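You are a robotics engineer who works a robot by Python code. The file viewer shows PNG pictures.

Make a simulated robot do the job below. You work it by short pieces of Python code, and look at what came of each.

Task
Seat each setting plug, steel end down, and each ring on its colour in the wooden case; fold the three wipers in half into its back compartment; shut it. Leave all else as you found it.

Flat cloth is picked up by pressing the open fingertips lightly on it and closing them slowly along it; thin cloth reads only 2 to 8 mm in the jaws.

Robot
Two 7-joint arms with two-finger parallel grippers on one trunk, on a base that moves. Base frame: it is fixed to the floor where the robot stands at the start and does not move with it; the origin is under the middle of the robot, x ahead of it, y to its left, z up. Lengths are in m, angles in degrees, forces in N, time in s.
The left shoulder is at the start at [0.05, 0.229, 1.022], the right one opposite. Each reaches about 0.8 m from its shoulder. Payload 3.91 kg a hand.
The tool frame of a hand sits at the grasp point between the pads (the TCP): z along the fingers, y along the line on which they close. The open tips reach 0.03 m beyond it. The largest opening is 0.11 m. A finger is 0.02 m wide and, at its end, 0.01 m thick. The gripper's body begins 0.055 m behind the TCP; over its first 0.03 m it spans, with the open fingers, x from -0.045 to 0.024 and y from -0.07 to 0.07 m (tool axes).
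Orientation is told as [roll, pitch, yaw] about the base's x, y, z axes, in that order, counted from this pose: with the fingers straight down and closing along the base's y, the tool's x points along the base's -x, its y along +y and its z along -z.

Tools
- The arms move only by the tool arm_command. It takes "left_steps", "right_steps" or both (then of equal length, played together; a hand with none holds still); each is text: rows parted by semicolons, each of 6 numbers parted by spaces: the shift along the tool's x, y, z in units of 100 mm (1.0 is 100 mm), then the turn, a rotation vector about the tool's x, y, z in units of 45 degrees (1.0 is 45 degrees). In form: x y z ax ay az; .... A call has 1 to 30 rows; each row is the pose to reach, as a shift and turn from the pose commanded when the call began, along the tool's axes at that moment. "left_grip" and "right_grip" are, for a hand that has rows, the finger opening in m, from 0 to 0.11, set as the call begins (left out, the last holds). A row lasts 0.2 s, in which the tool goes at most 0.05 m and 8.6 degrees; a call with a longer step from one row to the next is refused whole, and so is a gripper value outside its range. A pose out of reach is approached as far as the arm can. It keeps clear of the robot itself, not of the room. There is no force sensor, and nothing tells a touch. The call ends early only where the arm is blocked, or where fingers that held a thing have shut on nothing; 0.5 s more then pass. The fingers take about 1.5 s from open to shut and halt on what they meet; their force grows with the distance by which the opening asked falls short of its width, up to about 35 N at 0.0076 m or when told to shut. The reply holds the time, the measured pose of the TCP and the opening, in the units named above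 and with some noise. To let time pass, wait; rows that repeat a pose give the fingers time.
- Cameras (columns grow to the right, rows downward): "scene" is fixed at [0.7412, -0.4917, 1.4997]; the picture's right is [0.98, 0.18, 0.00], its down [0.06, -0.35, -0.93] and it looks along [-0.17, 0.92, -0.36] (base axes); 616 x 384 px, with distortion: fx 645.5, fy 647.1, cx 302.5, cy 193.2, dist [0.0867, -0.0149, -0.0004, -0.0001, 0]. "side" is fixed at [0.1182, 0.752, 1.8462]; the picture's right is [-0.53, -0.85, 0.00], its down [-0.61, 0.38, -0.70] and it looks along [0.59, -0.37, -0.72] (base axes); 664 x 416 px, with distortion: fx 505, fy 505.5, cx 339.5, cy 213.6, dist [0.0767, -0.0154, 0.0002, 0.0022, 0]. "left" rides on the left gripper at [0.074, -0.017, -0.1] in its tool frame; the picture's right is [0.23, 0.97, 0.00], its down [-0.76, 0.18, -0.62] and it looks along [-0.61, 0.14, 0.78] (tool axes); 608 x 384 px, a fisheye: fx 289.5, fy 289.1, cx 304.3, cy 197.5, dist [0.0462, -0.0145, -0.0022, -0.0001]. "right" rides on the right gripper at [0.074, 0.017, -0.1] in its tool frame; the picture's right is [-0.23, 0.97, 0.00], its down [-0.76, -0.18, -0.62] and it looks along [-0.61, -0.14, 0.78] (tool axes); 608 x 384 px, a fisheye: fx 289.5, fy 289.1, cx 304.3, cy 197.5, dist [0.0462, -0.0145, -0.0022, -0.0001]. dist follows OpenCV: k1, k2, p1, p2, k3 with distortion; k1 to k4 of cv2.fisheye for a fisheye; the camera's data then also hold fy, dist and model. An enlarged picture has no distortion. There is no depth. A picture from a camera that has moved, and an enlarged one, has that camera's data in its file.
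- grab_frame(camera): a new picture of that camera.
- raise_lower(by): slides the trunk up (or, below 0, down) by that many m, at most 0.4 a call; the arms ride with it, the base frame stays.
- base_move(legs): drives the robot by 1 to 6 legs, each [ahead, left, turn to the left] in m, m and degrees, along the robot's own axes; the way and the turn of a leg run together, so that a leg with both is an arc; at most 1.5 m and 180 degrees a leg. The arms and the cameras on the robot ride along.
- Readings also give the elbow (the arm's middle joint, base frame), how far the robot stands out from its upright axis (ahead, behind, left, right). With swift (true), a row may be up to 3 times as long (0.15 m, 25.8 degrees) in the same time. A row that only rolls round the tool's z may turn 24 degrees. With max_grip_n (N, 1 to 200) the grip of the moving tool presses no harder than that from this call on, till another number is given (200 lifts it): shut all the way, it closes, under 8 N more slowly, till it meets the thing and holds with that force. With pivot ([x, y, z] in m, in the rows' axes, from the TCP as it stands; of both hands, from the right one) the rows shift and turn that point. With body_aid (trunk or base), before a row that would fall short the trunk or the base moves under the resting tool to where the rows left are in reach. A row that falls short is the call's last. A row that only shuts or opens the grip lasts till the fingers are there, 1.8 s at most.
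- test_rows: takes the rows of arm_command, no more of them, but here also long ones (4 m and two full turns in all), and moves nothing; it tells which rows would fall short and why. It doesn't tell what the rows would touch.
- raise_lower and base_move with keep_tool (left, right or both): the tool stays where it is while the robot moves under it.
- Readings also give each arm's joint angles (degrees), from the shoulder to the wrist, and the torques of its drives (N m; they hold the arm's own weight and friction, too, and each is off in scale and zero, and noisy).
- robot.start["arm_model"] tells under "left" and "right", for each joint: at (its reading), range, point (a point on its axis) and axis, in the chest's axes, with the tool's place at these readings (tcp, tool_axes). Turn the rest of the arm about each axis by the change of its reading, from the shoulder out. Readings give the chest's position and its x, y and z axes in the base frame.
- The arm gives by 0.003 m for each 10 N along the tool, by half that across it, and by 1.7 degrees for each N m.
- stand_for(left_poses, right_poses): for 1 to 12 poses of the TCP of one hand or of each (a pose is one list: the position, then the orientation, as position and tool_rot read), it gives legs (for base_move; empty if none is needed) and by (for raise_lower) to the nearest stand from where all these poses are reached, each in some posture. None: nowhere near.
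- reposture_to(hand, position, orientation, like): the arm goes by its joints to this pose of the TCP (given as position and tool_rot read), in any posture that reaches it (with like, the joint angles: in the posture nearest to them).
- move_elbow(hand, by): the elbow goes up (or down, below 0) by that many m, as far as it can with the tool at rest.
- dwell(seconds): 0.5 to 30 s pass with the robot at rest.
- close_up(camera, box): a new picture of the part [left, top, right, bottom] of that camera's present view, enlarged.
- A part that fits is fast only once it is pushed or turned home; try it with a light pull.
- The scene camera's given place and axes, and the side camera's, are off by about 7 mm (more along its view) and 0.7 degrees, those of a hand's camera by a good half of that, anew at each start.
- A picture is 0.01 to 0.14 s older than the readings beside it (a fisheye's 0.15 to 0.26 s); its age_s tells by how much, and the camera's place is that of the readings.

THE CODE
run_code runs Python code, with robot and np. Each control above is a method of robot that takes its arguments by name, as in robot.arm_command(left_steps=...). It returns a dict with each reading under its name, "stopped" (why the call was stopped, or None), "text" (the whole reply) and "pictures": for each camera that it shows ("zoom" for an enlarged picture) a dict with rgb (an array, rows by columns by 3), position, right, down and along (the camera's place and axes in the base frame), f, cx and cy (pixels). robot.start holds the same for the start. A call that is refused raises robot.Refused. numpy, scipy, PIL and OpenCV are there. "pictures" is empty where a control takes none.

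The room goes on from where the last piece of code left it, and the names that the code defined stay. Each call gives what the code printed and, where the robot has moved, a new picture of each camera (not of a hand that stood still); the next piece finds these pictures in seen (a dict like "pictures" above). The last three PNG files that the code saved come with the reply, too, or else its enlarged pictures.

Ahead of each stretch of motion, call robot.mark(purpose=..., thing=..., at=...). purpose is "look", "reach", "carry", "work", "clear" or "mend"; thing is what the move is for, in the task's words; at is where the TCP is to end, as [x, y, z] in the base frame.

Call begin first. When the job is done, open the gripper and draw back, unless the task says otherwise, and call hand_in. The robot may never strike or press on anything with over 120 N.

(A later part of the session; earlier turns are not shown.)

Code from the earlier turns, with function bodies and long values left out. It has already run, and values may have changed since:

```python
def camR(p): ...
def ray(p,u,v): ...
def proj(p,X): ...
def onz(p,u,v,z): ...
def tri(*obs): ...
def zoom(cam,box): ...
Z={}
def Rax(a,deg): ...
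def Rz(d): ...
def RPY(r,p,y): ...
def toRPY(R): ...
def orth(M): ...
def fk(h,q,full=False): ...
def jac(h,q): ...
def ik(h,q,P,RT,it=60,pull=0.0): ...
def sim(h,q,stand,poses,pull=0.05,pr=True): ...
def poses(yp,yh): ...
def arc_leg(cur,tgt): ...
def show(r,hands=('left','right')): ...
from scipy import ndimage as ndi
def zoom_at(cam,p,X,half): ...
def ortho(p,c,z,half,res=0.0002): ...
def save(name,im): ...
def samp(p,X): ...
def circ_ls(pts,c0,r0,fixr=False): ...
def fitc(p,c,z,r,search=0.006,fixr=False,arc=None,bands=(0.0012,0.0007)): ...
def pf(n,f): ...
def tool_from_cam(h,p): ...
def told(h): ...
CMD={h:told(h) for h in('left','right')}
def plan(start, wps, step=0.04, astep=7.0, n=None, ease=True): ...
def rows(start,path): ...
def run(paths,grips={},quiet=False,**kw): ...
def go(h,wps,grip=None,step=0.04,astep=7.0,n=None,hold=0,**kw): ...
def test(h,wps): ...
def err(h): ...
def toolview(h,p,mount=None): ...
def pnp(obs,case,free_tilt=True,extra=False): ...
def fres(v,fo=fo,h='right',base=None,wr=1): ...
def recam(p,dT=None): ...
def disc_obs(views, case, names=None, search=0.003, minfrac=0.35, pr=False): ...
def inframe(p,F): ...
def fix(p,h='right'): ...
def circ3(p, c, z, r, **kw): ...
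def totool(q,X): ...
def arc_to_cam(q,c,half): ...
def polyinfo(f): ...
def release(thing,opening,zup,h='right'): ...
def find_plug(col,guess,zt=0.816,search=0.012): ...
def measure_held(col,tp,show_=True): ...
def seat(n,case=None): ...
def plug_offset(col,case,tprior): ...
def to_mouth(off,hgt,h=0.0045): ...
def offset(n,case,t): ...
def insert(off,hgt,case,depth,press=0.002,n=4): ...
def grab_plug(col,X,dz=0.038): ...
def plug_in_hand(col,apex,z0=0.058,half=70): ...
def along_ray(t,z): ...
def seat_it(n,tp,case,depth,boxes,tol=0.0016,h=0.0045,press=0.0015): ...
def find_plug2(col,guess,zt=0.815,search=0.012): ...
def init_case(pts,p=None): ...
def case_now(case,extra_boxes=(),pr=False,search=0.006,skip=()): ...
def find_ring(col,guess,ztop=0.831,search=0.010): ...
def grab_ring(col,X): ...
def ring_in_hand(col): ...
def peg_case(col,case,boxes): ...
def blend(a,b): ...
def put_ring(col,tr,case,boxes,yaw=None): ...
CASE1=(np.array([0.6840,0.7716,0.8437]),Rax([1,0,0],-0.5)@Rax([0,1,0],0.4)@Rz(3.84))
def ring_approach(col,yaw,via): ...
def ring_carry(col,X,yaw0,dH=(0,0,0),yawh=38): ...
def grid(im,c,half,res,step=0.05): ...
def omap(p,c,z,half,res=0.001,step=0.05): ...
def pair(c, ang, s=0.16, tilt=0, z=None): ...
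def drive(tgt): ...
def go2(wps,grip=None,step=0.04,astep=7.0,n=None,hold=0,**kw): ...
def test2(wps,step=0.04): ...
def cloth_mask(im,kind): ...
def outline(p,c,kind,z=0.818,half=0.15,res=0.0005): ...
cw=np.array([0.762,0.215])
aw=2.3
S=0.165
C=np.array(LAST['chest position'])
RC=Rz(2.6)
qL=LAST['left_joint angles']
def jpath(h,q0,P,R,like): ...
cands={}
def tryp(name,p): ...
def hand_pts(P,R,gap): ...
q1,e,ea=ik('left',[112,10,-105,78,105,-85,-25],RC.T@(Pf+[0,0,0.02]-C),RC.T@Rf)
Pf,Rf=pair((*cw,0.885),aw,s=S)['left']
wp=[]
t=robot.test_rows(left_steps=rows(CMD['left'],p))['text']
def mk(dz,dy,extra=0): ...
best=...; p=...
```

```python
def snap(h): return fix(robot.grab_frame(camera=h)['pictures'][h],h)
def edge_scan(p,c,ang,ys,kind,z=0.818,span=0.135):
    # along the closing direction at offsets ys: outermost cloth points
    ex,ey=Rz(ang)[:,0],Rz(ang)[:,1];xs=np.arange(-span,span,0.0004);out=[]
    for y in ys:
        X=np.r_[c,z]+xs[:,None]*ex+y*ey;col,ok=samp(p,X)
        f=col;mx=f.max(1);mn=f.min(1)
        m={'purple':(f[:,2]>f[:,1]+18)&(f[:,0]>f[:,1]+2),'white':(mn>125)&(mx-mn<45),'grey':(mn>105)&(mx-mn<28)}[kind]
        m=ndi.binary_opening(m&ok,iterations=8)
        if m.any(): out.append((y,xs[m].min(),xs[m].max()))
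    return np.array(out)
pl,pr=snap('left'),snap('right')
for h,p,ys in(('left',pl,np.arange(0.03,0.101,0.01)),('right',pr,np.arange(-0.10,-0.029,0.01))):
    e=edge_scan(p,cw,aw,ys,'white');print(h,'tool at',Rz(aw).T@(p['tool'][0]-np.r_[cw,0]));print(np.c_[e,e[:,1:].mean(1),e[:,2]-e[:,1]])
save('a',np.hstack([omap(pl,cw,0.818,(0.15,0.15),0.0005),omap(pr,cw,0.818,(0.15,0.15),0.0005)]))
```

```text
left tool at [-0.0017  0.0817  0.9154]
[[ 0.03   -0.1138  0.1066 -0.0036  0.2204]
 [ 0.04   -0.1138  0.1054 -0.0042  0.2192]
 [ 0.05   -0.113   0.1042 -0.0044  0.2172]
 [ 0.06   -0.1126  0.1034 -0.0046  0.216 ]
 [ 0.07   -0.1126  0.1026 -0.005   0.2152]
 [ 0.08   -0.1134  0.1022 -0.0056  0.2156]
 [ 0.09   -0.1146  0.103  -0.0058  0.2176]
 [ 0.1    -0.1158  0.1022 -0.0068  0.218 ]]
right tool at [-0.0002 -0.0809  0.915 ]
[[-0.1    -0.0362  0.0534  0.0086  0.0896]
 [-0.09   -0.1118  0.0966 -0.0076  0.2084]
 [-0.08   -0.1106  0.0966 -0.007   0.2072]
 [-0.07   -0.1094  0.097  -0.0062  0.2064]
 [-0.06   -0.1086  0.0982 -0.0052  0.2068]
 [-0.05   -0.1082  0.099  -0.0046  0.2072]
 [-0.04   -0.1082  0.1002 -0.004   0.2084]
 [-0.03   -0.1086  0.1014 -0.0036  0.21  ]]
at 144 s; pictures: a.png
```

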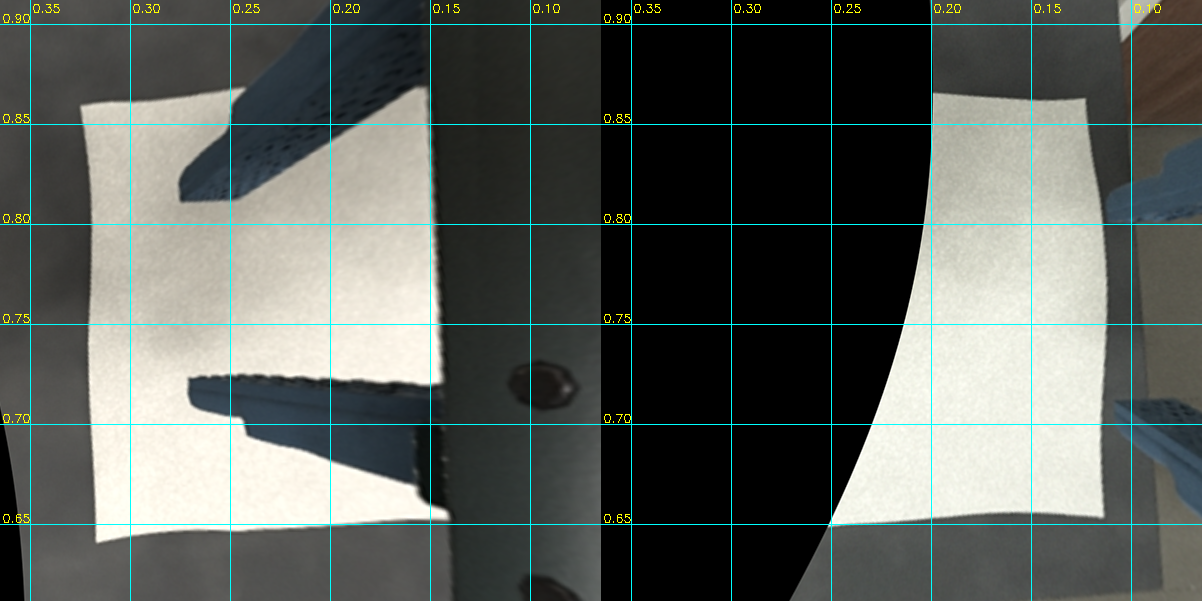

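```python
EO={h:told(h)[0]-CMD[h][0] for h in CMD};EO={h:e*[1,1,0] for h,e in EO.items()}
def pairz(c,ang,zl,zr,s=S,tilt=0):
    a=pair((c[0],c[1],zl),ang,s,tilt);b=pair((c[0],c[1],zr),ang,s,tilt)
    return {'left':(a['left'][0]-EO['left'],a['left'][1]),'right':(b['right'][0]-EO['right'],b['right'][1])}
cw=np.array([0.756,0.2175])
robot.mark(purpose='reach',thing='white wiper',at=[float(x) for x in pairz(cw,aw,0.824,0.817)['right'][0]])
r=go2([pairz(cw,aw,0.830,0.823)],step=0.025,hold=3);err('left');err('right')
pl,pr=snap('left'),snap('right')
for h,p,ys,z in(('left',pl,np.arange(0.06,0.101,0.01),0.824),('right',pr,np.arange(-0.09,-0.049,0.01),0.817)):
    e=edge_scan(p,cw,aw,ys,'white',z=z);print(h,'tool at',Rz(aw).T@(p['tool'][0]-np.r_[cw,0]));print(np.c_[e,e[:,1:].mean(1),e[:,2]-e[:,1]])
e=edge_scan(Z['sd_r'],(0.7657,0.2128),aw,np.arange(-0.09,0.101,0.01),'white',z=0.8185);print(np.c_[e,e[:,1:].mean(1),e[:,2]-e[:,1]])
```

```text
t 145.6 stopped None base [0.2657, 0.2769, 2.5] chest [0.2676, 0.279, 1.0247]
  left [0.7539, 0.3013, 0.8597] [0.1, 0.1, -87.6] gap 0.0568 q [86.0, 11.0, -79.7, 79.9, 84.3, -98.7, -22.0] elb [0.6131, 0.563, 1.0069] tq [14.28, -0.53, 6.02, 1.0, 0.03, -0.05, -0.07]
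  right [0.7591, 0.1334, 0.8531] [0.0, -0.1, -87.6] gap 0.0564 q [93.2, 38.6, -91.0, 95.5, -87.4, 90.8, -33.0] elb [0.589, -0.114, 1.038] tq [14.49, -0.5, 6.61, -0.28, 0.07, 0.04, 0.04]
  told-cmd mm [-1.97 -0.31 -0.23] deg [ 0.02 -0.01  0.06] rpy [  0.01   0.02 -87.64]
  told-cmd mm [-0.4   0.9  -0.06] deg [-0.1   0.08  0.04] rpy [ -0.08  -0.09 -87.66]
left tool at [-0.0003  0.0831  0.8598]
[[ 0.06   -0.1042  0.107   0.0014  0.2112]
 [ 0.07   -0.1046  0.1066  0.001   0.2112]
 [ 0.08   -0.1054  0.1066  0.0006  0.212 ]
 [ 0.09   -0.1062  0.107   0.0004  0.2132]
 [ 0.1    -0.1078  0.1062 -0.0008  0.214 ]]
right tool at [-0.0002 -0.0832  0.8529]
[[-0.09   -0.1078  0.103  -0.0024  0.2108]
 [-0.08   -0.1066  0.1034 -0.0016  0.21  ]
 [-0.07   -0.1058  0.1042 -0.0008  0.21  ]
 [-0.06   -0.105   0.1054  0.0002  0.2104]
 [-0.05   -0.1046  0.1062  0.0008  0.2108]]
[[-0.09   -0.1086  0.1006 -0.004   0.2092]
 [-0.08   -0.1074  0.1006 -0.0034  0.208 ]
 [-0.07   -0.1062  0.1018 -0.0022  0.208 ]
 [-0.06   -0.1054  0.103  -0.0012  0.2084]
 [-0.05   -0.105   0.1042 -0.0004  0.2092]
 [-0.04   -0.105   0.1054  0.0002  0.2104]
 [-0.03   -0.1054  0.1066  0.0006  0.212 ]
 [-0.02   -0.1058  0.1078  0.001   0.2136]
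 [-0.01   -0.1062  0.1086  0.0012  0.2148]
 [-0.     -0.1066  0.1086  0.001   0.2152]
 [ 0.01   -0.1066  0.1082  0.0008  0.2148]
 [ 0.02   -0.0898  0.1074  0.0088  0.1972]
 [ 0.03   -0.0886  0.1062  0.0088  0.1948]
 [ 0.04   -0.0982  0.105   0.0034  0.2032]
 [ 0.05   -0.1054  0.1034 -0.001   0.2088]
 [ 0.06   -0.1058  0.1026 -0.0016  0.2084]
 [ 0.07   -0.1058  0.1018 -0.002   0.2076]
 [ 0.08   -0.1062  0.1014 -0.0024  0.2076]
 [ 0.09   -0.1074  0.1018 -0.0028  0.2092]
 [ 0.1    -0.109   0.1014 -0.0038  0.2104]]
at 146 s; pictures: scene, right, left, side
```

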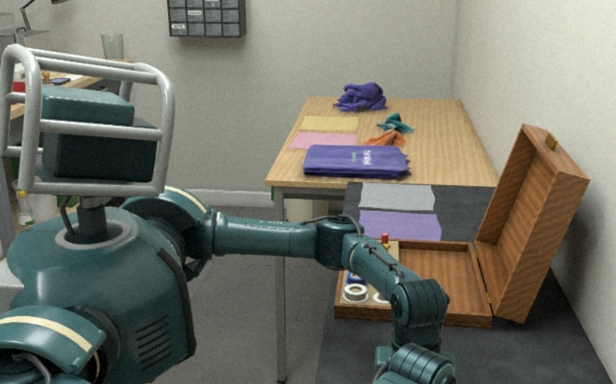

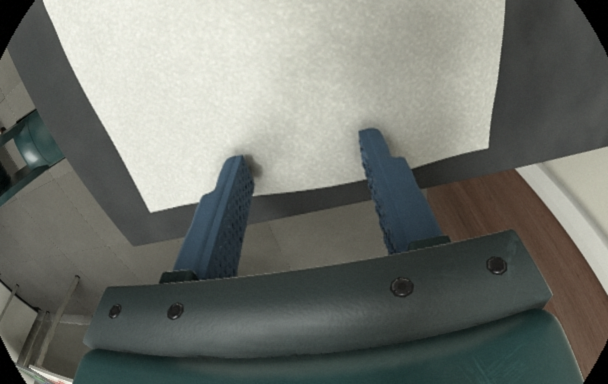

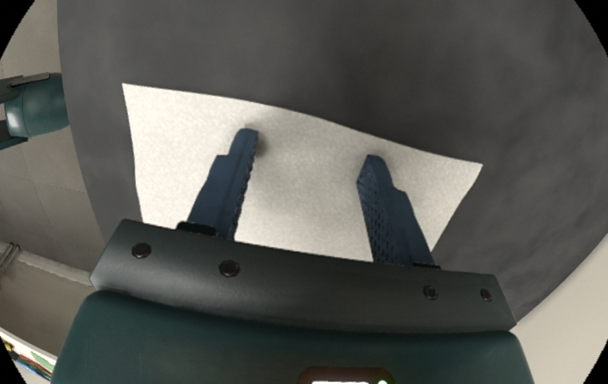

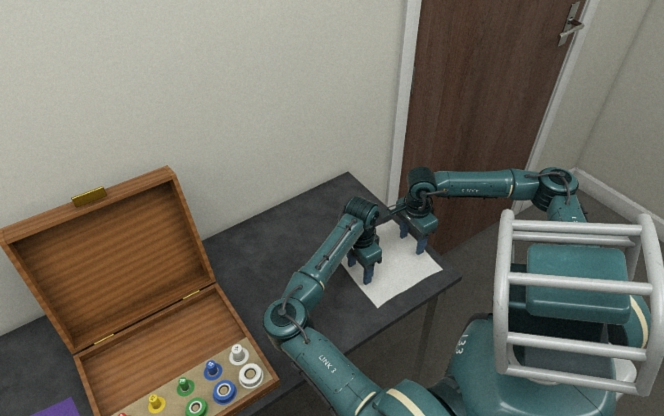

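```python
r=go2([pairz(cw,aw,0.8235,0.8155)],n=2,hold=1);err('left');err('right')
```

```text
t 146.5 stopped None base [0.2658, 0.2769, 2.5] chest [0.267, 0.2789, 1.0248]
  left [0.7541, 0.301, 0.8573] [0.3, 0.0, -87.6] gap 0.0544 q [85.7, 11.0, -79.9, 80.0, 83.9, -98.3, -22.0] elb [0.6129, 0.5631, 1.005] tq [11.4, -0.94, 3.69, 0.58, 0.09, -0.03, -0.05]
  right [0.7591, 0.1331, 0.8489] [0.0, -0.1, -87.7] gap 0.0564 q [92.7, 38.6, -91.2, 95.4, -87.9, 90.3, -33.0] elb [0.5901, -0.1141, 1.036] tq [11.8, -1.54, 5.07, -0.03, 0.09, 0.03, 0.09]
  told-cmd mm [-1.7  -0.43  3.78] deg [ 0.01 -0.27  0.07] rpy [  0.27   0.   -87.63]
  told-cmd mm [-0.31  0.79  3.44] deg [-0.1   0.02  0.03] rpy [ -0.02  -0.1  -87.67]
at 147 s; pictures: scene, right, side
```

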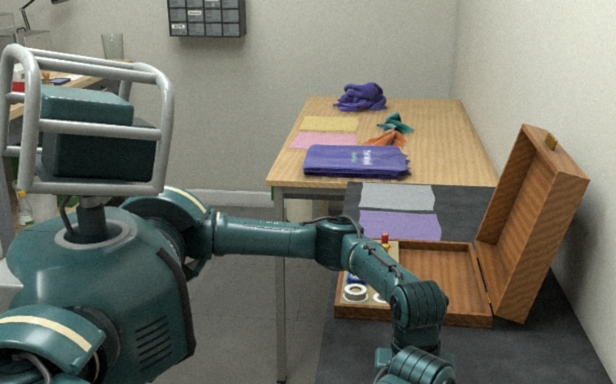

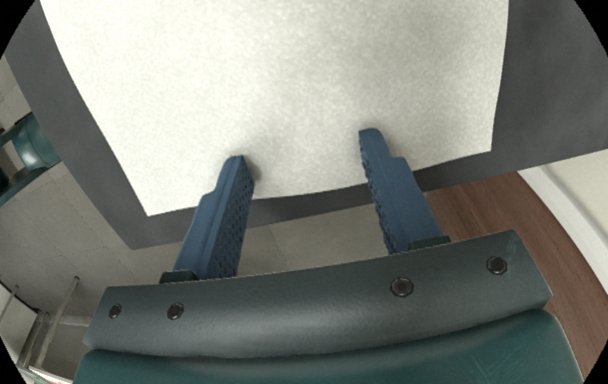

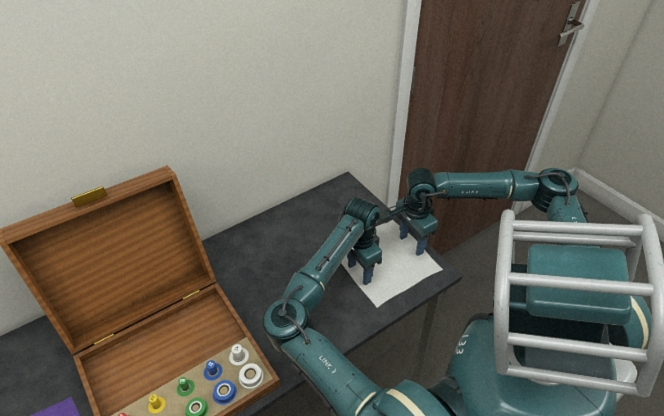

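```python
robot.mark(purpose='work',thing='white wiper',at=[float(x) for x in CMD['right'][0]])
r=go2([pairz(cw,aw,0.8245,0.8162)],n=1,hold=3,grip=0.03,max_grip_n=7);err('left');err('right')
zl=zoom('left',[100,40,500,300]);zr=zoom('right',[100,20,520,280]);zs=zoom('side',[320,200,460,320])
```

```text
t 149.5 stopped None base [0.2657, 0.2769, 2.5] chest [0.2672, 0.2789, 1.0246]
  left [0.7545, 0.3005, 0.8574] [0.4, 0.2, -87.6] gap 0.0286 q [85.7, 10.8, -79.8, 79.8, 83.7, -98.5, -22.0] elb [0.613, 0.562, 1.005] tq [11.5, -0.57, 4.22, 1.06, 0.13, -0.01, -0.05]
  right [0.7586, 0.1335, 0.849] [0.1, -0.2, -87.8] gap 0.0282 q [92.7, 38.6, -91.2, 95.6, -88.0, 90.4, -32.7] elb [0.5901, -0.1141, 1.036] tq [12.47, -0.84, 5.75, -0.22, -0.04, -0.13, 0.06]
  told-cmd mm [-1.07 -0.84  2.94] deg [ 0.22 -0.34  0.16] rpy [  0.35   0.2  -87.54]
  told-cmd mm [-0.78  1.2   2.72] deg [-0.17 -0.02 -0.08] rpy [  0.01  -0.17 -87.78]
at 150 s; pictures: scene, right, left, side, 484_zoom.png, 485_zoom.png, 486_zoom.png
```

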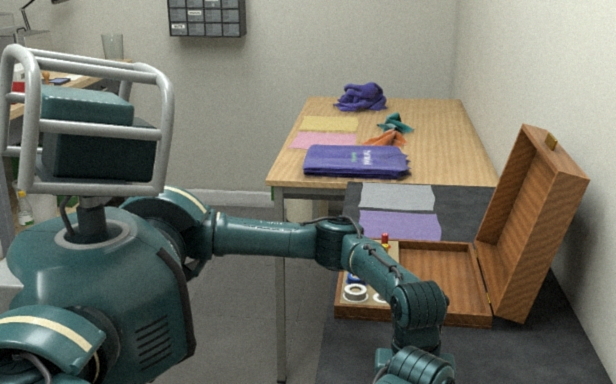

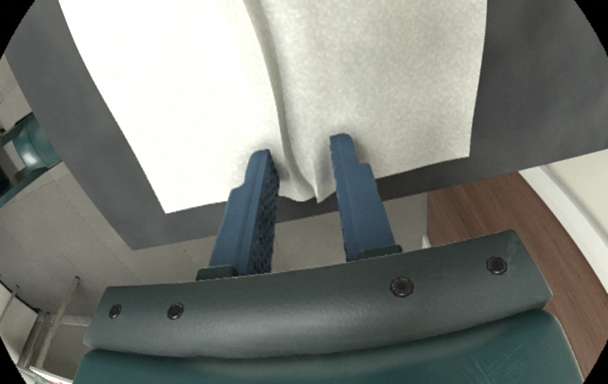

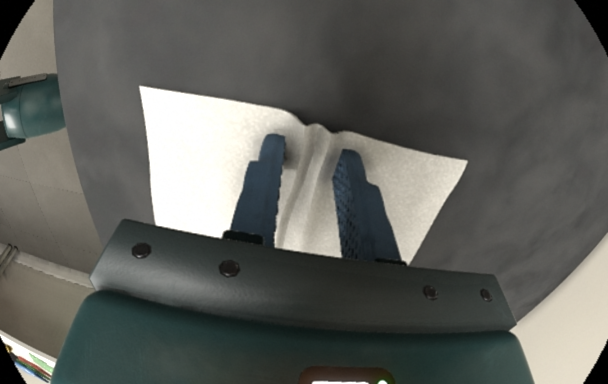

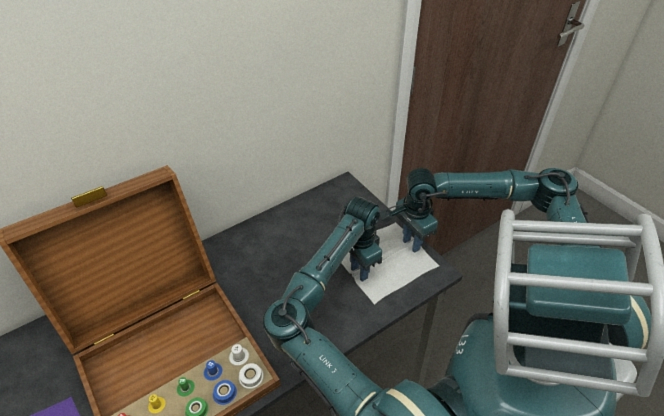

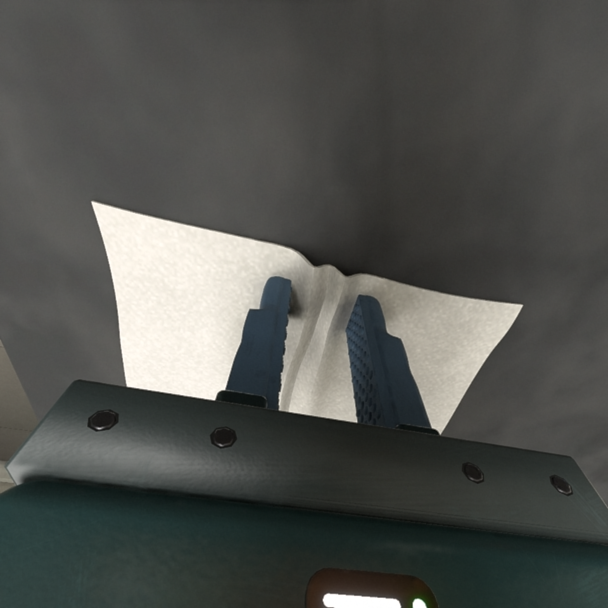

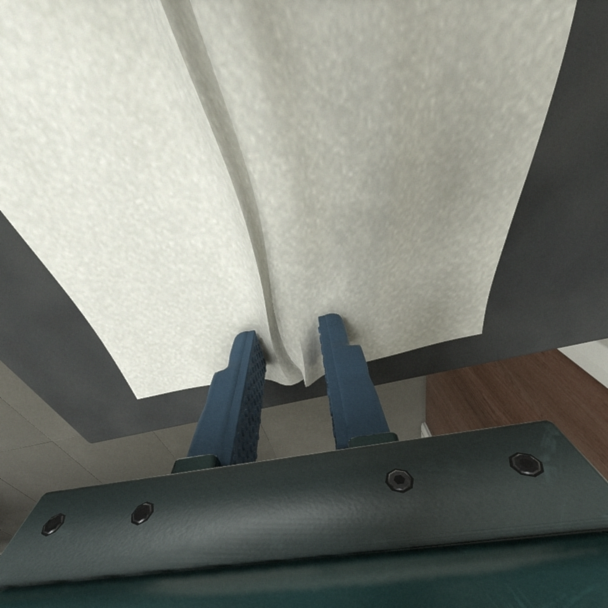

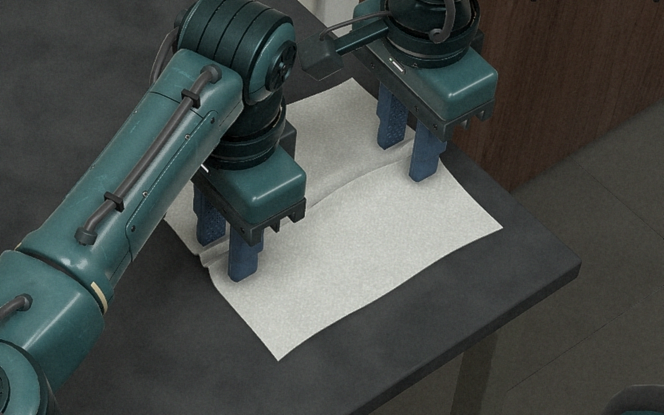

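```python
r=go2([pairz(cw,aw,0.8248,0.8165)],n=1,hold=0,grip=0.0,max_grip_n=7);err('left');err('right')
zl=zoom('left',[230,80,390,240]);zr=zoom('right',[220,70,390,240]);save('a',np.hstack([zl['rgb'],zr['rgb']]))
```

```text
t 151.5 stopped None base [0.2658, 0.2769, 2.5] chest [0.2673, 0.2788, 1.0246]
  left [0.7539, 0.3001, 0.8572] [0.3, -0.2, -87.6] gap 0.0041 q [85.5, 11.1, -79.6, 80.2, 83.8, -98.3, -21.9] elb [0.6129, 0.564, 1.0041] tq [11.38, 0.71, 4.35, 0.87, -0.08, -0.34, -0.03]
  right [0.759, 0.1338, 0.8491] [0.0, -0.2, -87.9] gap 0.0044 q [92.7, 38.4, -91.1, 95.4, -87.9, 90.5, -32.6] elb [0.5901, -0.1141, 1.036] tq [12.55, -0.56, 5.59, -0.2, -0.06, 0.09, 0.04]
  told-cmd mm [-2.05 -1.2   2.74] deg [-0.26 -0.31  0.05] rpy [  0.3   -0.27 -87.65]
  told-cmd mm [-0.39  1.29  2.59] deg [-0.2   0.1  -0.24] rpy [ -0.1   -0.2  -87.93]
at 152 s; pictures: scene, right, left, side, a.png
```

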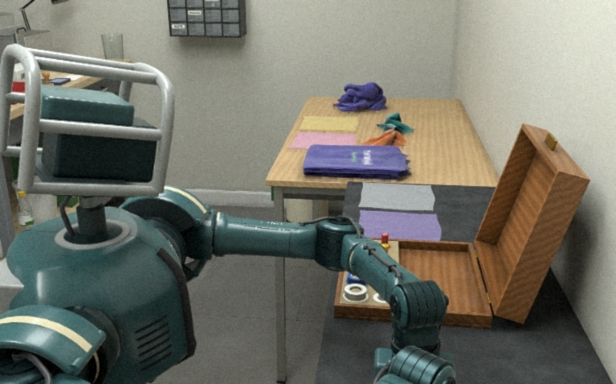

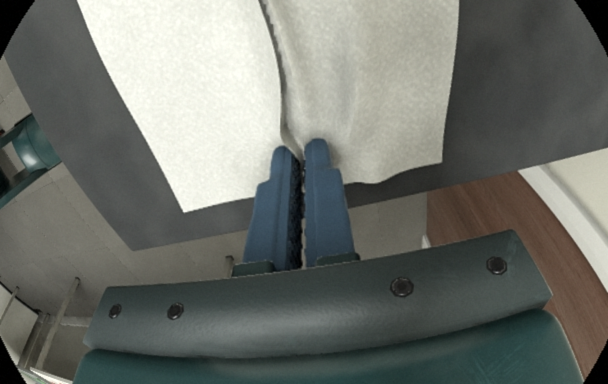

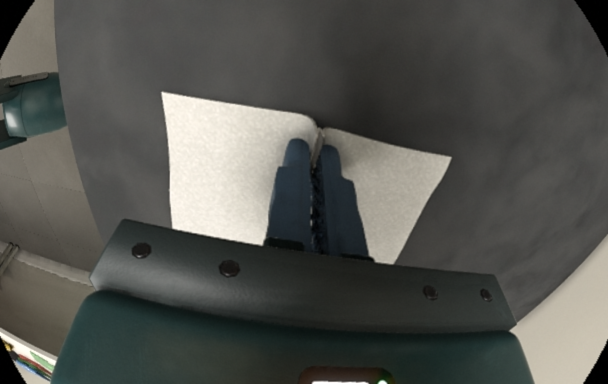

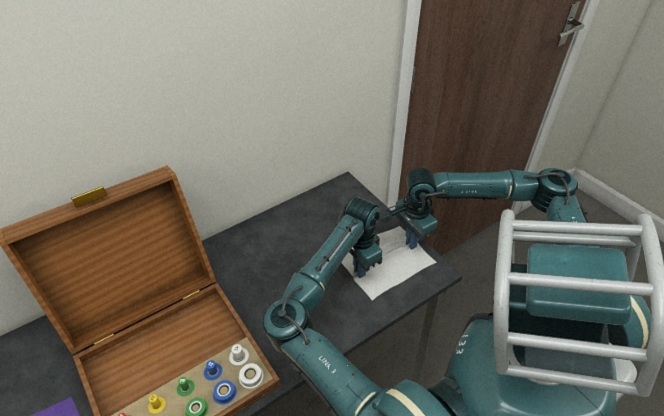

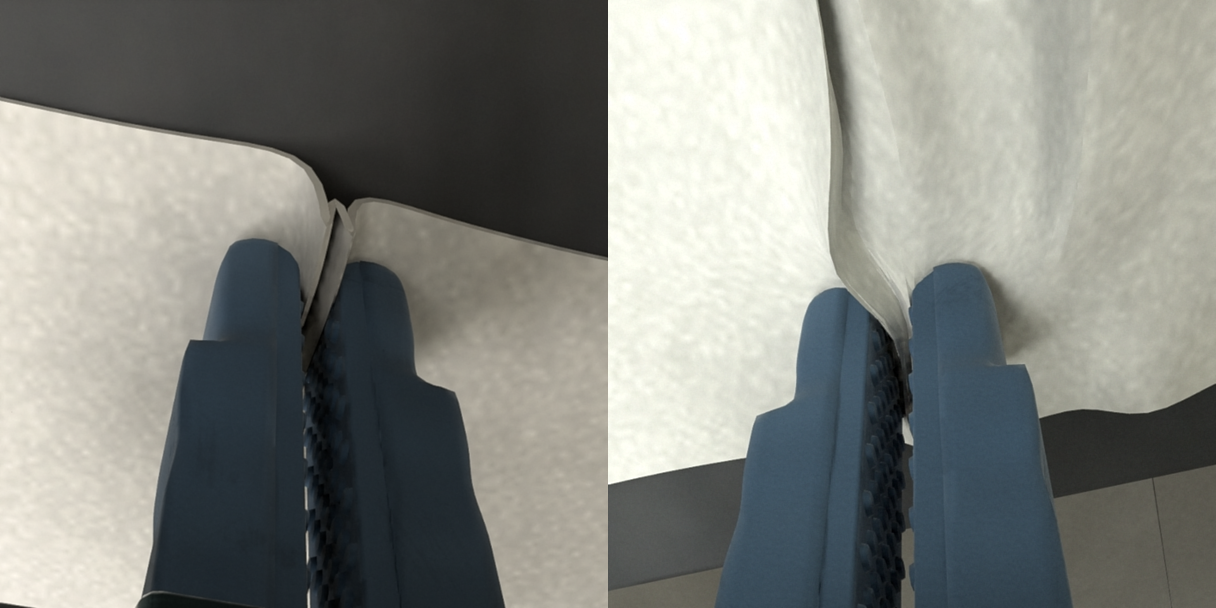

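```python
DZL=0.008
def pz(c,ang,z,s=S,tilt=0,dzl=None): return pairz(c,ang,z+(DZL if dzl is None else dzl),z,s,tilt)
wp=[pz(cw,aw,0.975)]
test2(wp,0.02)
robot.mark(purpose='carry',thing='white wiper',at=[0.775,0.70,0.86])
r=go2(wp,step=0.02,hold=2,grip=0.0,max_grip_n=12)
zs=zoom('side',[300,140,480,320])
```

```text
every row is in reach
t 154.0 stopped None base [0.2657, 0.2769, 2.5] chest [0.2676, 0.279, 1.0229]
  left [0.7541, 0.3004, 1.013] [-0.1, 0.1, -87.7] gap 0.0037 q [107.4, 7.7, -82.0, 68.9, 102.9, -105.7, -25.9] elb [0.6009, 0.5439, 1.1181] tq [13.36, 1.29, 5.1, -0.5, -0.09, -0.12, -0.01]
  right [0.7589, 0.1339, 1.006] [0.0, 0.0, -87.8] gap 0.0041 q [110.7, 34.7, -88.5, 86.4, -73.4, 104.1, -35.7] elb [0.583, -0.0971, 1.1169] tq [13.33, -1.81, 6.4, -1.08, -0.09, 0.09, 0.1]
at 154 s; pictures: scene, right, left, side, 496_zoom.png
```

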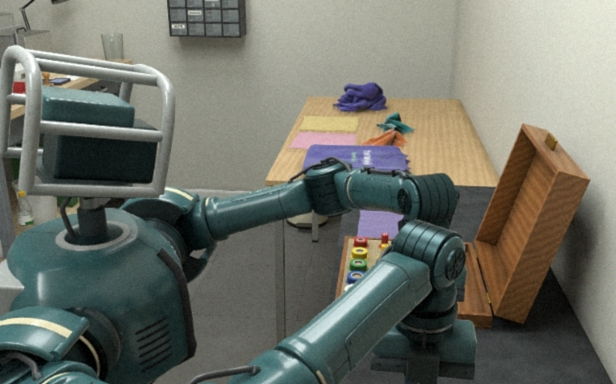

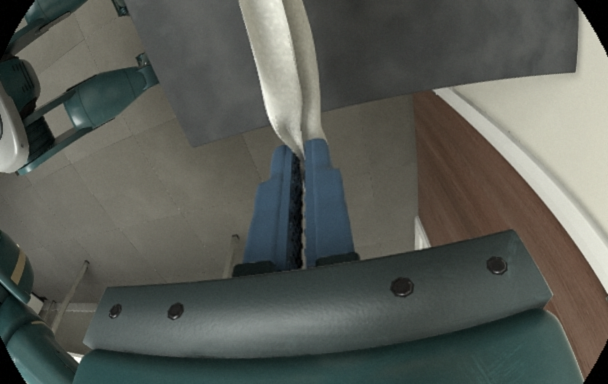

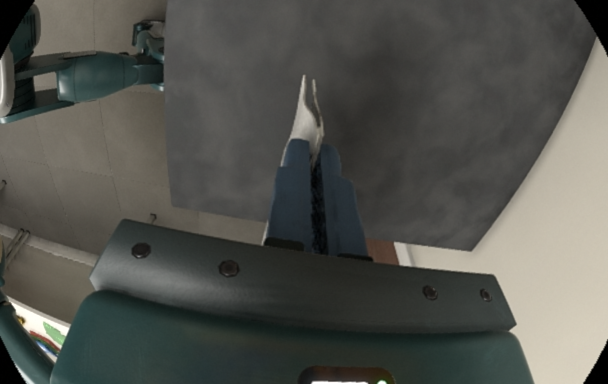

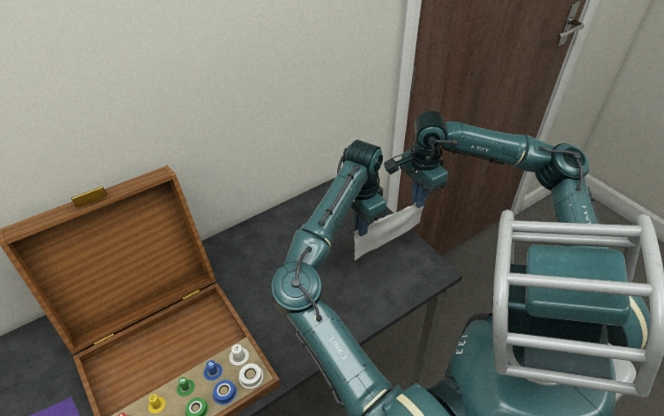

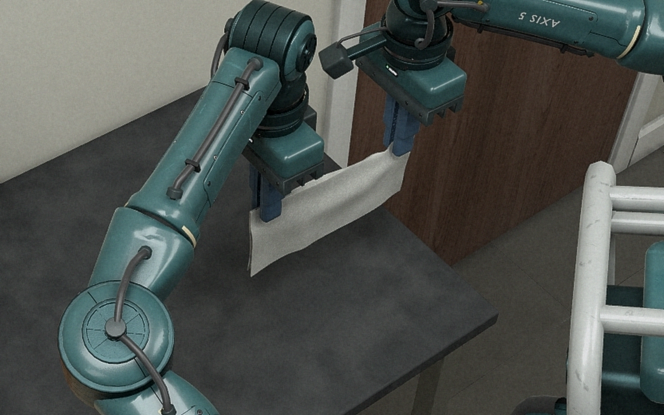

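```python
drive((0.31,0.85,3.8));err('left');err('right')
zs=zoom('scene',[340,170,540,330])
```

```text
t 160.0 stopped None base [0.3135, 0.8532, 3.0] chest [0.316, 0.8508, 1.0227]
  left [0.8021, 0.8768, 1.0125] [-0.1, 0.1, -87.2] gap 0.0037 q [107.4, 7.7, -82.0, 69.0, 102.9, -105.7, -25.9] elb [0.647, 1.1192, 1.1182] tq [13.73, 0.82, 4.96, -0.87, -0.06, -0.23, -0.08]
  right [0.8088, 0.7103, 1.0053] [0.0, 0.0, -87.3] gap 0.0044 q [110.7, 34.8, -88.5, 86.4, -73.5, 104.0, -35.8] elb [0.6351, 0.4779, 1.1171] tq [13.69, -1.04, 6.06, -1.72, -0.02, 0.15, 0.1]
  told-cmd mm [-1.47 -0.88 -0.31] deg [0.11 0.21 0.03] rpy [ -0.18   0.12 -87.15]
  told-cmd mm [-0.46  1.58  0.58] deg [ 0.04  0.09 -0.13] rpy [ -0.1    0.04 -87.33]
at 160 s; pictures: scene, right, left, side, 505_zoom.png
```

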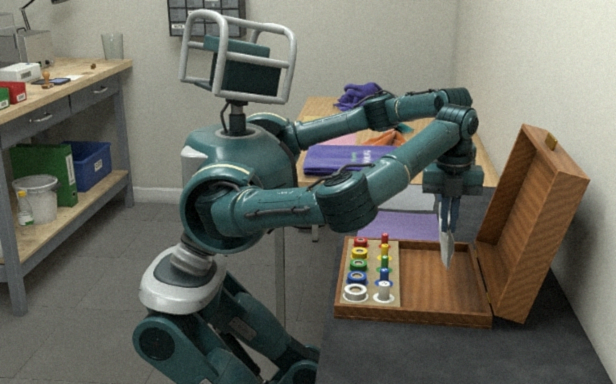

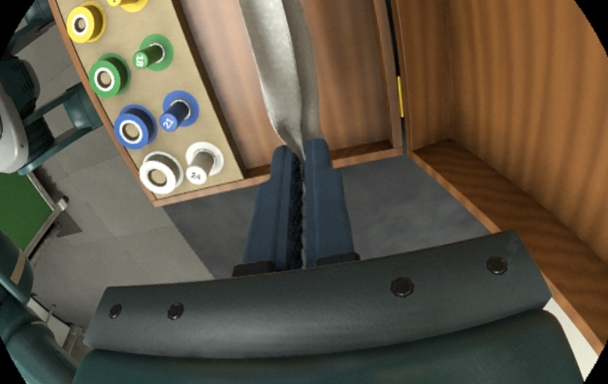

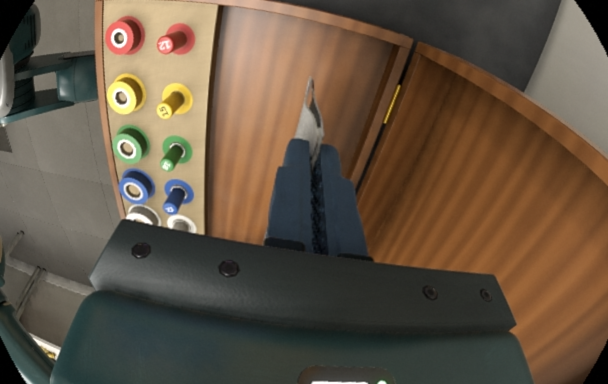

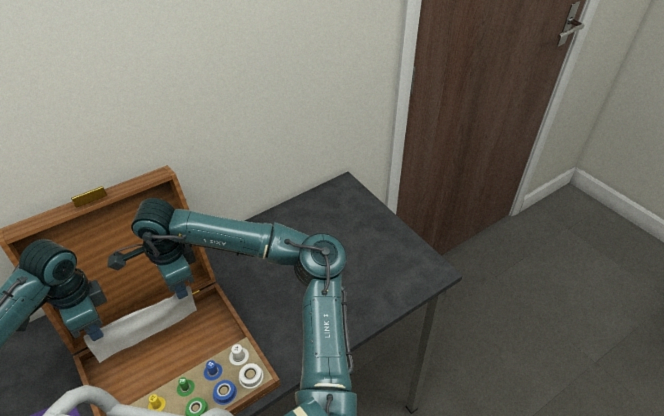

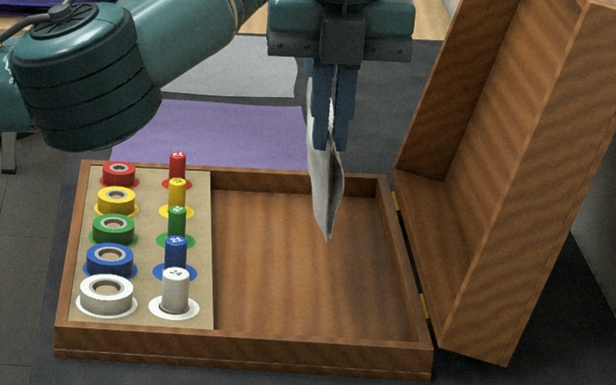

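```python
def locate(h,boxes,case,search=0.012):
    vs=[fix(zoom(h,b),h) for b in boxes];best=None
    for dz in(0,0.005,-0.005,0.01):
        c=(case[0]+[0,0,dz],case[1]);o=disc_obs(vs,c,search=search);sc=sum(len(x[2]) for x in o)
        if best is None or sc>best[0]: best=(sc,o,c)
    case=pnp(best[1],best[2]);o=disc_obs(vs,case,search=0.002);case=pnp(o,case);o=disc_obs(vs,case,search=0);return pnp(o,case)
CR=locate('right',[[60,0,200,120],[100,80,240,210]],CASE1)
CL=locate('left',[[90,0,220,130],[95,110,215,230]],(CASE1[0]+[0,0,0.007],CASE1[1]))
for h,c in(('right',CR),('left',CL)):
    P,R=told(h);print(h,'tips in case frame',c[1].T@(P+R[:,2]*0.03-c[0]),toRPY(c[1].T@R))
pr=inframe(snap('right'),CR);pl=inframe(snap('left'),CL)
print('R: foam corner',onz(pr,244,179,0),'rim back right outer',onz(pr,405,155,0.003),'inner',onz(pr,394,147,0.003))
print('L: foam corner',onz(pl,219,5,0),'rim back left outer',onz(pl,413,39,0.003),'inner',onz(pl,402,44,0.003))
o,d=ray(zs,330,240);X=o+d*(0.69-o[1])/d[1];print('hem corner',X)
o,d=ray(zs,330,150);X=o+d*(0.70-o[1])/d[1];print('tips',X)
save('a',np.hstack([omap(pr,(0.07,-0.06),0,(0.18,0.14),0.0005),omap(pl,(0.07,0.06),0,(0.18,0.14),0.0005)]))
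```

```text
pnp T [0.6833 0.7744 0.8451] rpy [0.22 0.09 3.68] bias mm [-0.01  0.  ] rms mm 0.067 n 8
pnp T [0.6834 0.7744 0.8451] rpy [0.25 0.04 3.67] bias mm [-0.01  0.  ] rms mm 0.066 n 8
pnp T [0.6834 0.7744 0.8451] rpy [0.25 0.04 3.67] bias mm [-0.01  0.  ] rms mm 0.068 n 8
pnp T [0.6815 0.7738 0.8507] rpy [ 0.56 -0.21  3.22] bias mm [0.01 0.  ] rms mm 0.082 n 10
pnp T [0.6815 0.7738 0.8507] rpy [ 0.55 -0.23  3.23] bias mm [0. 0.] rms mm 0.084 n 10
pnp T [0.6815 0.7738 0.8507] rpy [ 0.55 -0.23  3.23] bias mm [0.01 0.  ] rms mm 0.085 n 10
right tips in case frame [ 0.1208 -0.0706  0.1308] [ -0.0545  -0.2058 -90.9957]
left tips in case frame [0.1253 0.0967 0.1305] [ -0.4072  -0.4336 -90.3798]
R: foam corner [ 0.0324 -0.1549  0.    ] rim back right outer [ 0.2053 -0.164   0.003 ] inner [ 0.1942 -0.152   0.003 ]
L: foam corner [0.0331 0.1547 0.    ] rim back left outer [0.2024 0.1652 0.003 ] inner [0.1943 0.1575 0.003 ]
hem corner [0.8194 0.69   0.8998]
tips [0.8137 0.7    0.9761]
at 160 s; pictures: a.png
```

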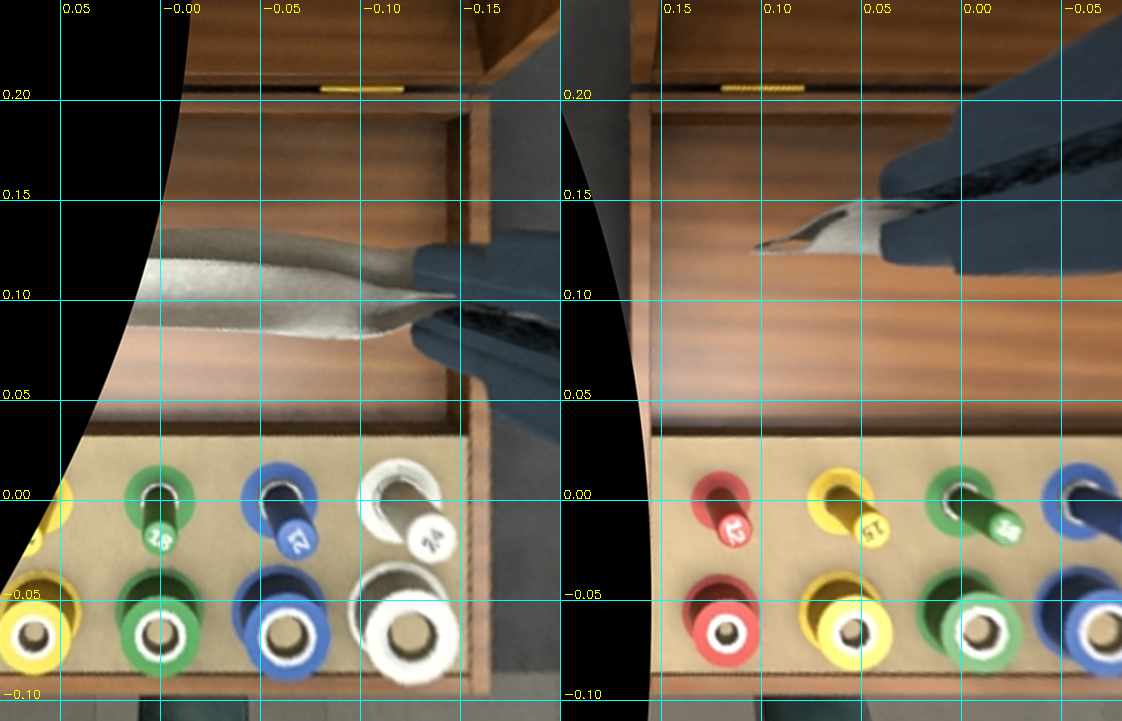

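```python
def cpose(x,z,tilt,y=0.0,s=0.167):
    out={}
    for h,c,sg in(('left',CL,1),('right',CR,-1)):
        R=Rz(3.5)@Rax([0,1,0],-tilt)@RPY(0,0,-90)
        out[h]=(c[0]+c[1]@np.array([x,y+sg*s/2,z])-R[:,2]*0.03-EO[h],R)
    return out
EO={h:(told(h)[0]-CMD[h][0])*[1,1,0] for h in CMD}
wp1=[cpose(0.165,0.105,6),cpose(0.176,0.072,10)]
wp2=[cpose(0.158,0.054,12),cpose(0.118,0.018,17),cpose(0.080,-0.011,20)]
test2(wp1+wp2,0.02)
robot.mark(purpose='work',thing='white wiper',at=[float(x) for x in wp2[-1]['right'][0]])
r=go2(wp1+wp2,step=0.015,hold=3);err('left');err('right')
zs=zoom('scene',[380,220,500,320]);zd=zoom('side',[70,270,270,416])
```

```text
every row is in reach
t 164.3 stopped None base [0.3134, 0.8531, 3.0] chest [0.3159, 0.8506, 1.024]
  left [0.7476, 0.8623, 0.8687] [19.8, 0.2, -86.4] gap 0.0037 q [98.2, 14.5, -94.0, 105.9, 77.4, -86.9, 2.7] elb [0.6521, 1.156, 1.0661] tq [12.13, -0.18, 6.23, -0.31, -0.32, -0.05, -0.08]
  right [0.7581, 0.6952, 0.8627] [19.9, 0.2, -86.5] gap 0.0037 q [99.4, 51.4, -97.2, 123.7, -104.0, 80.6, -16.5] elb [0.5961, 0.4059, 1.056] tq [10.92, -1.63, 5.81, -0.69, -0.15, 0.01, 0.01]
  told-cmd mm [-2.05 -0.44 -0.43] deg [0.13 0.29 0.1 ] rpy [ 19.72   0.15 -86.4 ]
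  told-cmd mm [-0.36  1.71  0.69] deg [0.21 0.13 0.02] rpy [ 19.89   0.22 -86.48]
at 164 s; pictures: scene, right, left, side, 521_zoom.png, 522_zoom.png
```

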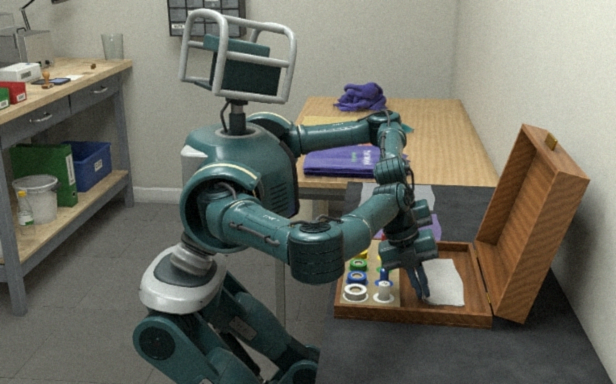

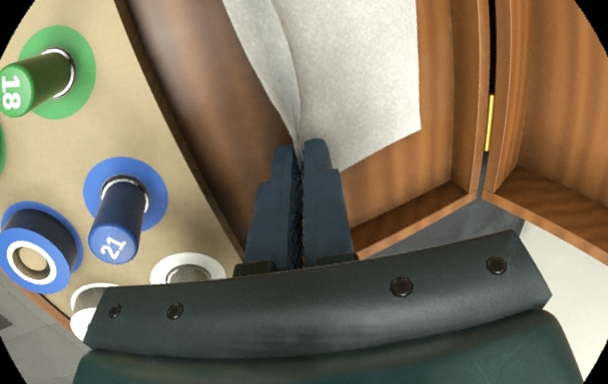

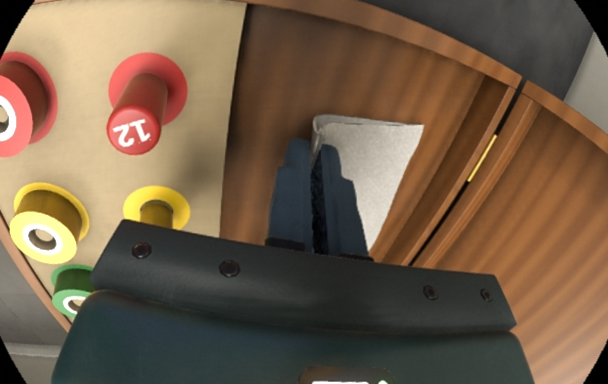

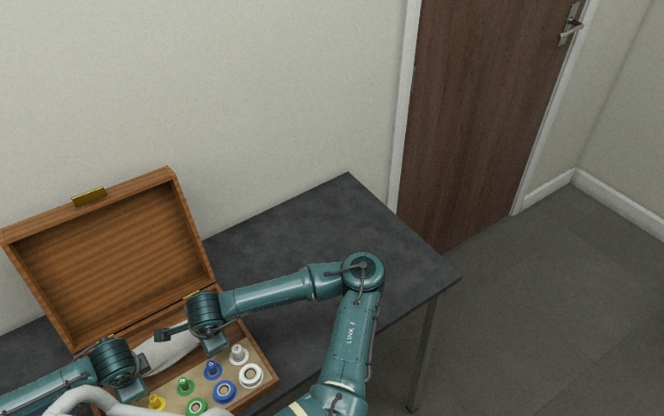

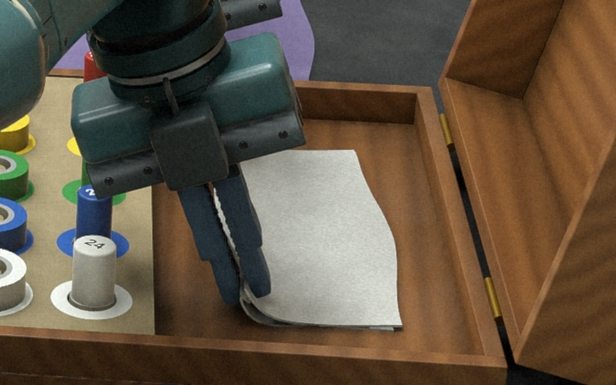

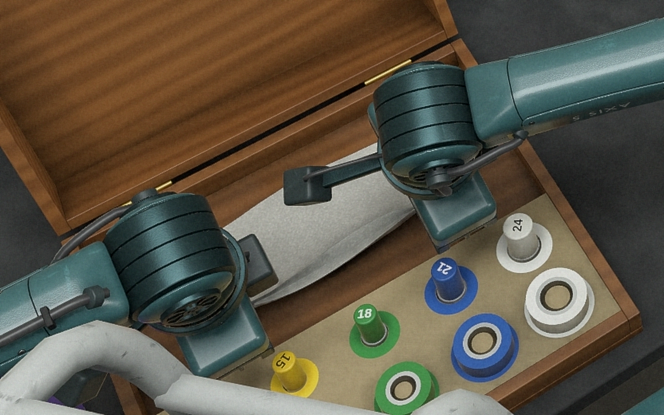

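```python
def let_go(thing,x,z,tilt,y=0.0,opening=0.022,s=0.167):
    wp=[cpose(x-0.006,z+0.008,tilt,y,s),cpose(x-0.018,z+0.035,tilt-3,y,s),cpose(x-0.022,0.075,8,y+0.015,s)]
    robot.mark(purpose='clear',thing=thing,at=[float(v) for v in wp[-1]['right'][0]])
    N=max(len(plan(CMD[h],[w[h] for w in wp],0.02)) for h in CMD)
    paths={h:[CMD[h]]+plan(CMD[h],[w[h] for w in wp],0.02,7,N) for h in CMD}
    paths={h:p+[p[-1]]*2 for h,p in paths.items()}
    return run(paths,{h:opening for h in CMD})
r=let_go('white wiper',0.080,-0.011,20)
zs=zoom('scene',[380,230,500,320]);zd=zoom('side',[70,270,270,416]);zl=zoom('left',[200,40,460,260])
```

```text
t 166.7 stopped None base [0.3134, 0.8531, 3.0] chest [0.3157, 0.8509, 1.0228]
  left [0.7305, 0.8752, 0.9571] [7.9, 0.0, -86.6] gap 0.0218 q [104.5, 16.2, -84.0, 99.2, 97.6, -96.7, -5.8] elb [0.6429, 1.1651, 1.1008] tq [11.62, 0.25, 5.88, -0.91, -0.2, 0.02, -0.02]
  right [0.7416, 0.7086, 0.9507] [7.8, 0.2, -86.6] gap 0.0218 q [107.8, 45.6, -88.9, 113.8, -80.1, 94.5, -21.6] elb [0.608, 0.4292, 1.0939] tq [11.26, -1.34, 6.01, -1.37, -0.14, -0.18, 0.08]
at 167 s; pictures: scene, right, left, side, 525_zoom.png, 526_zoom.png, 527_zoom.png
```

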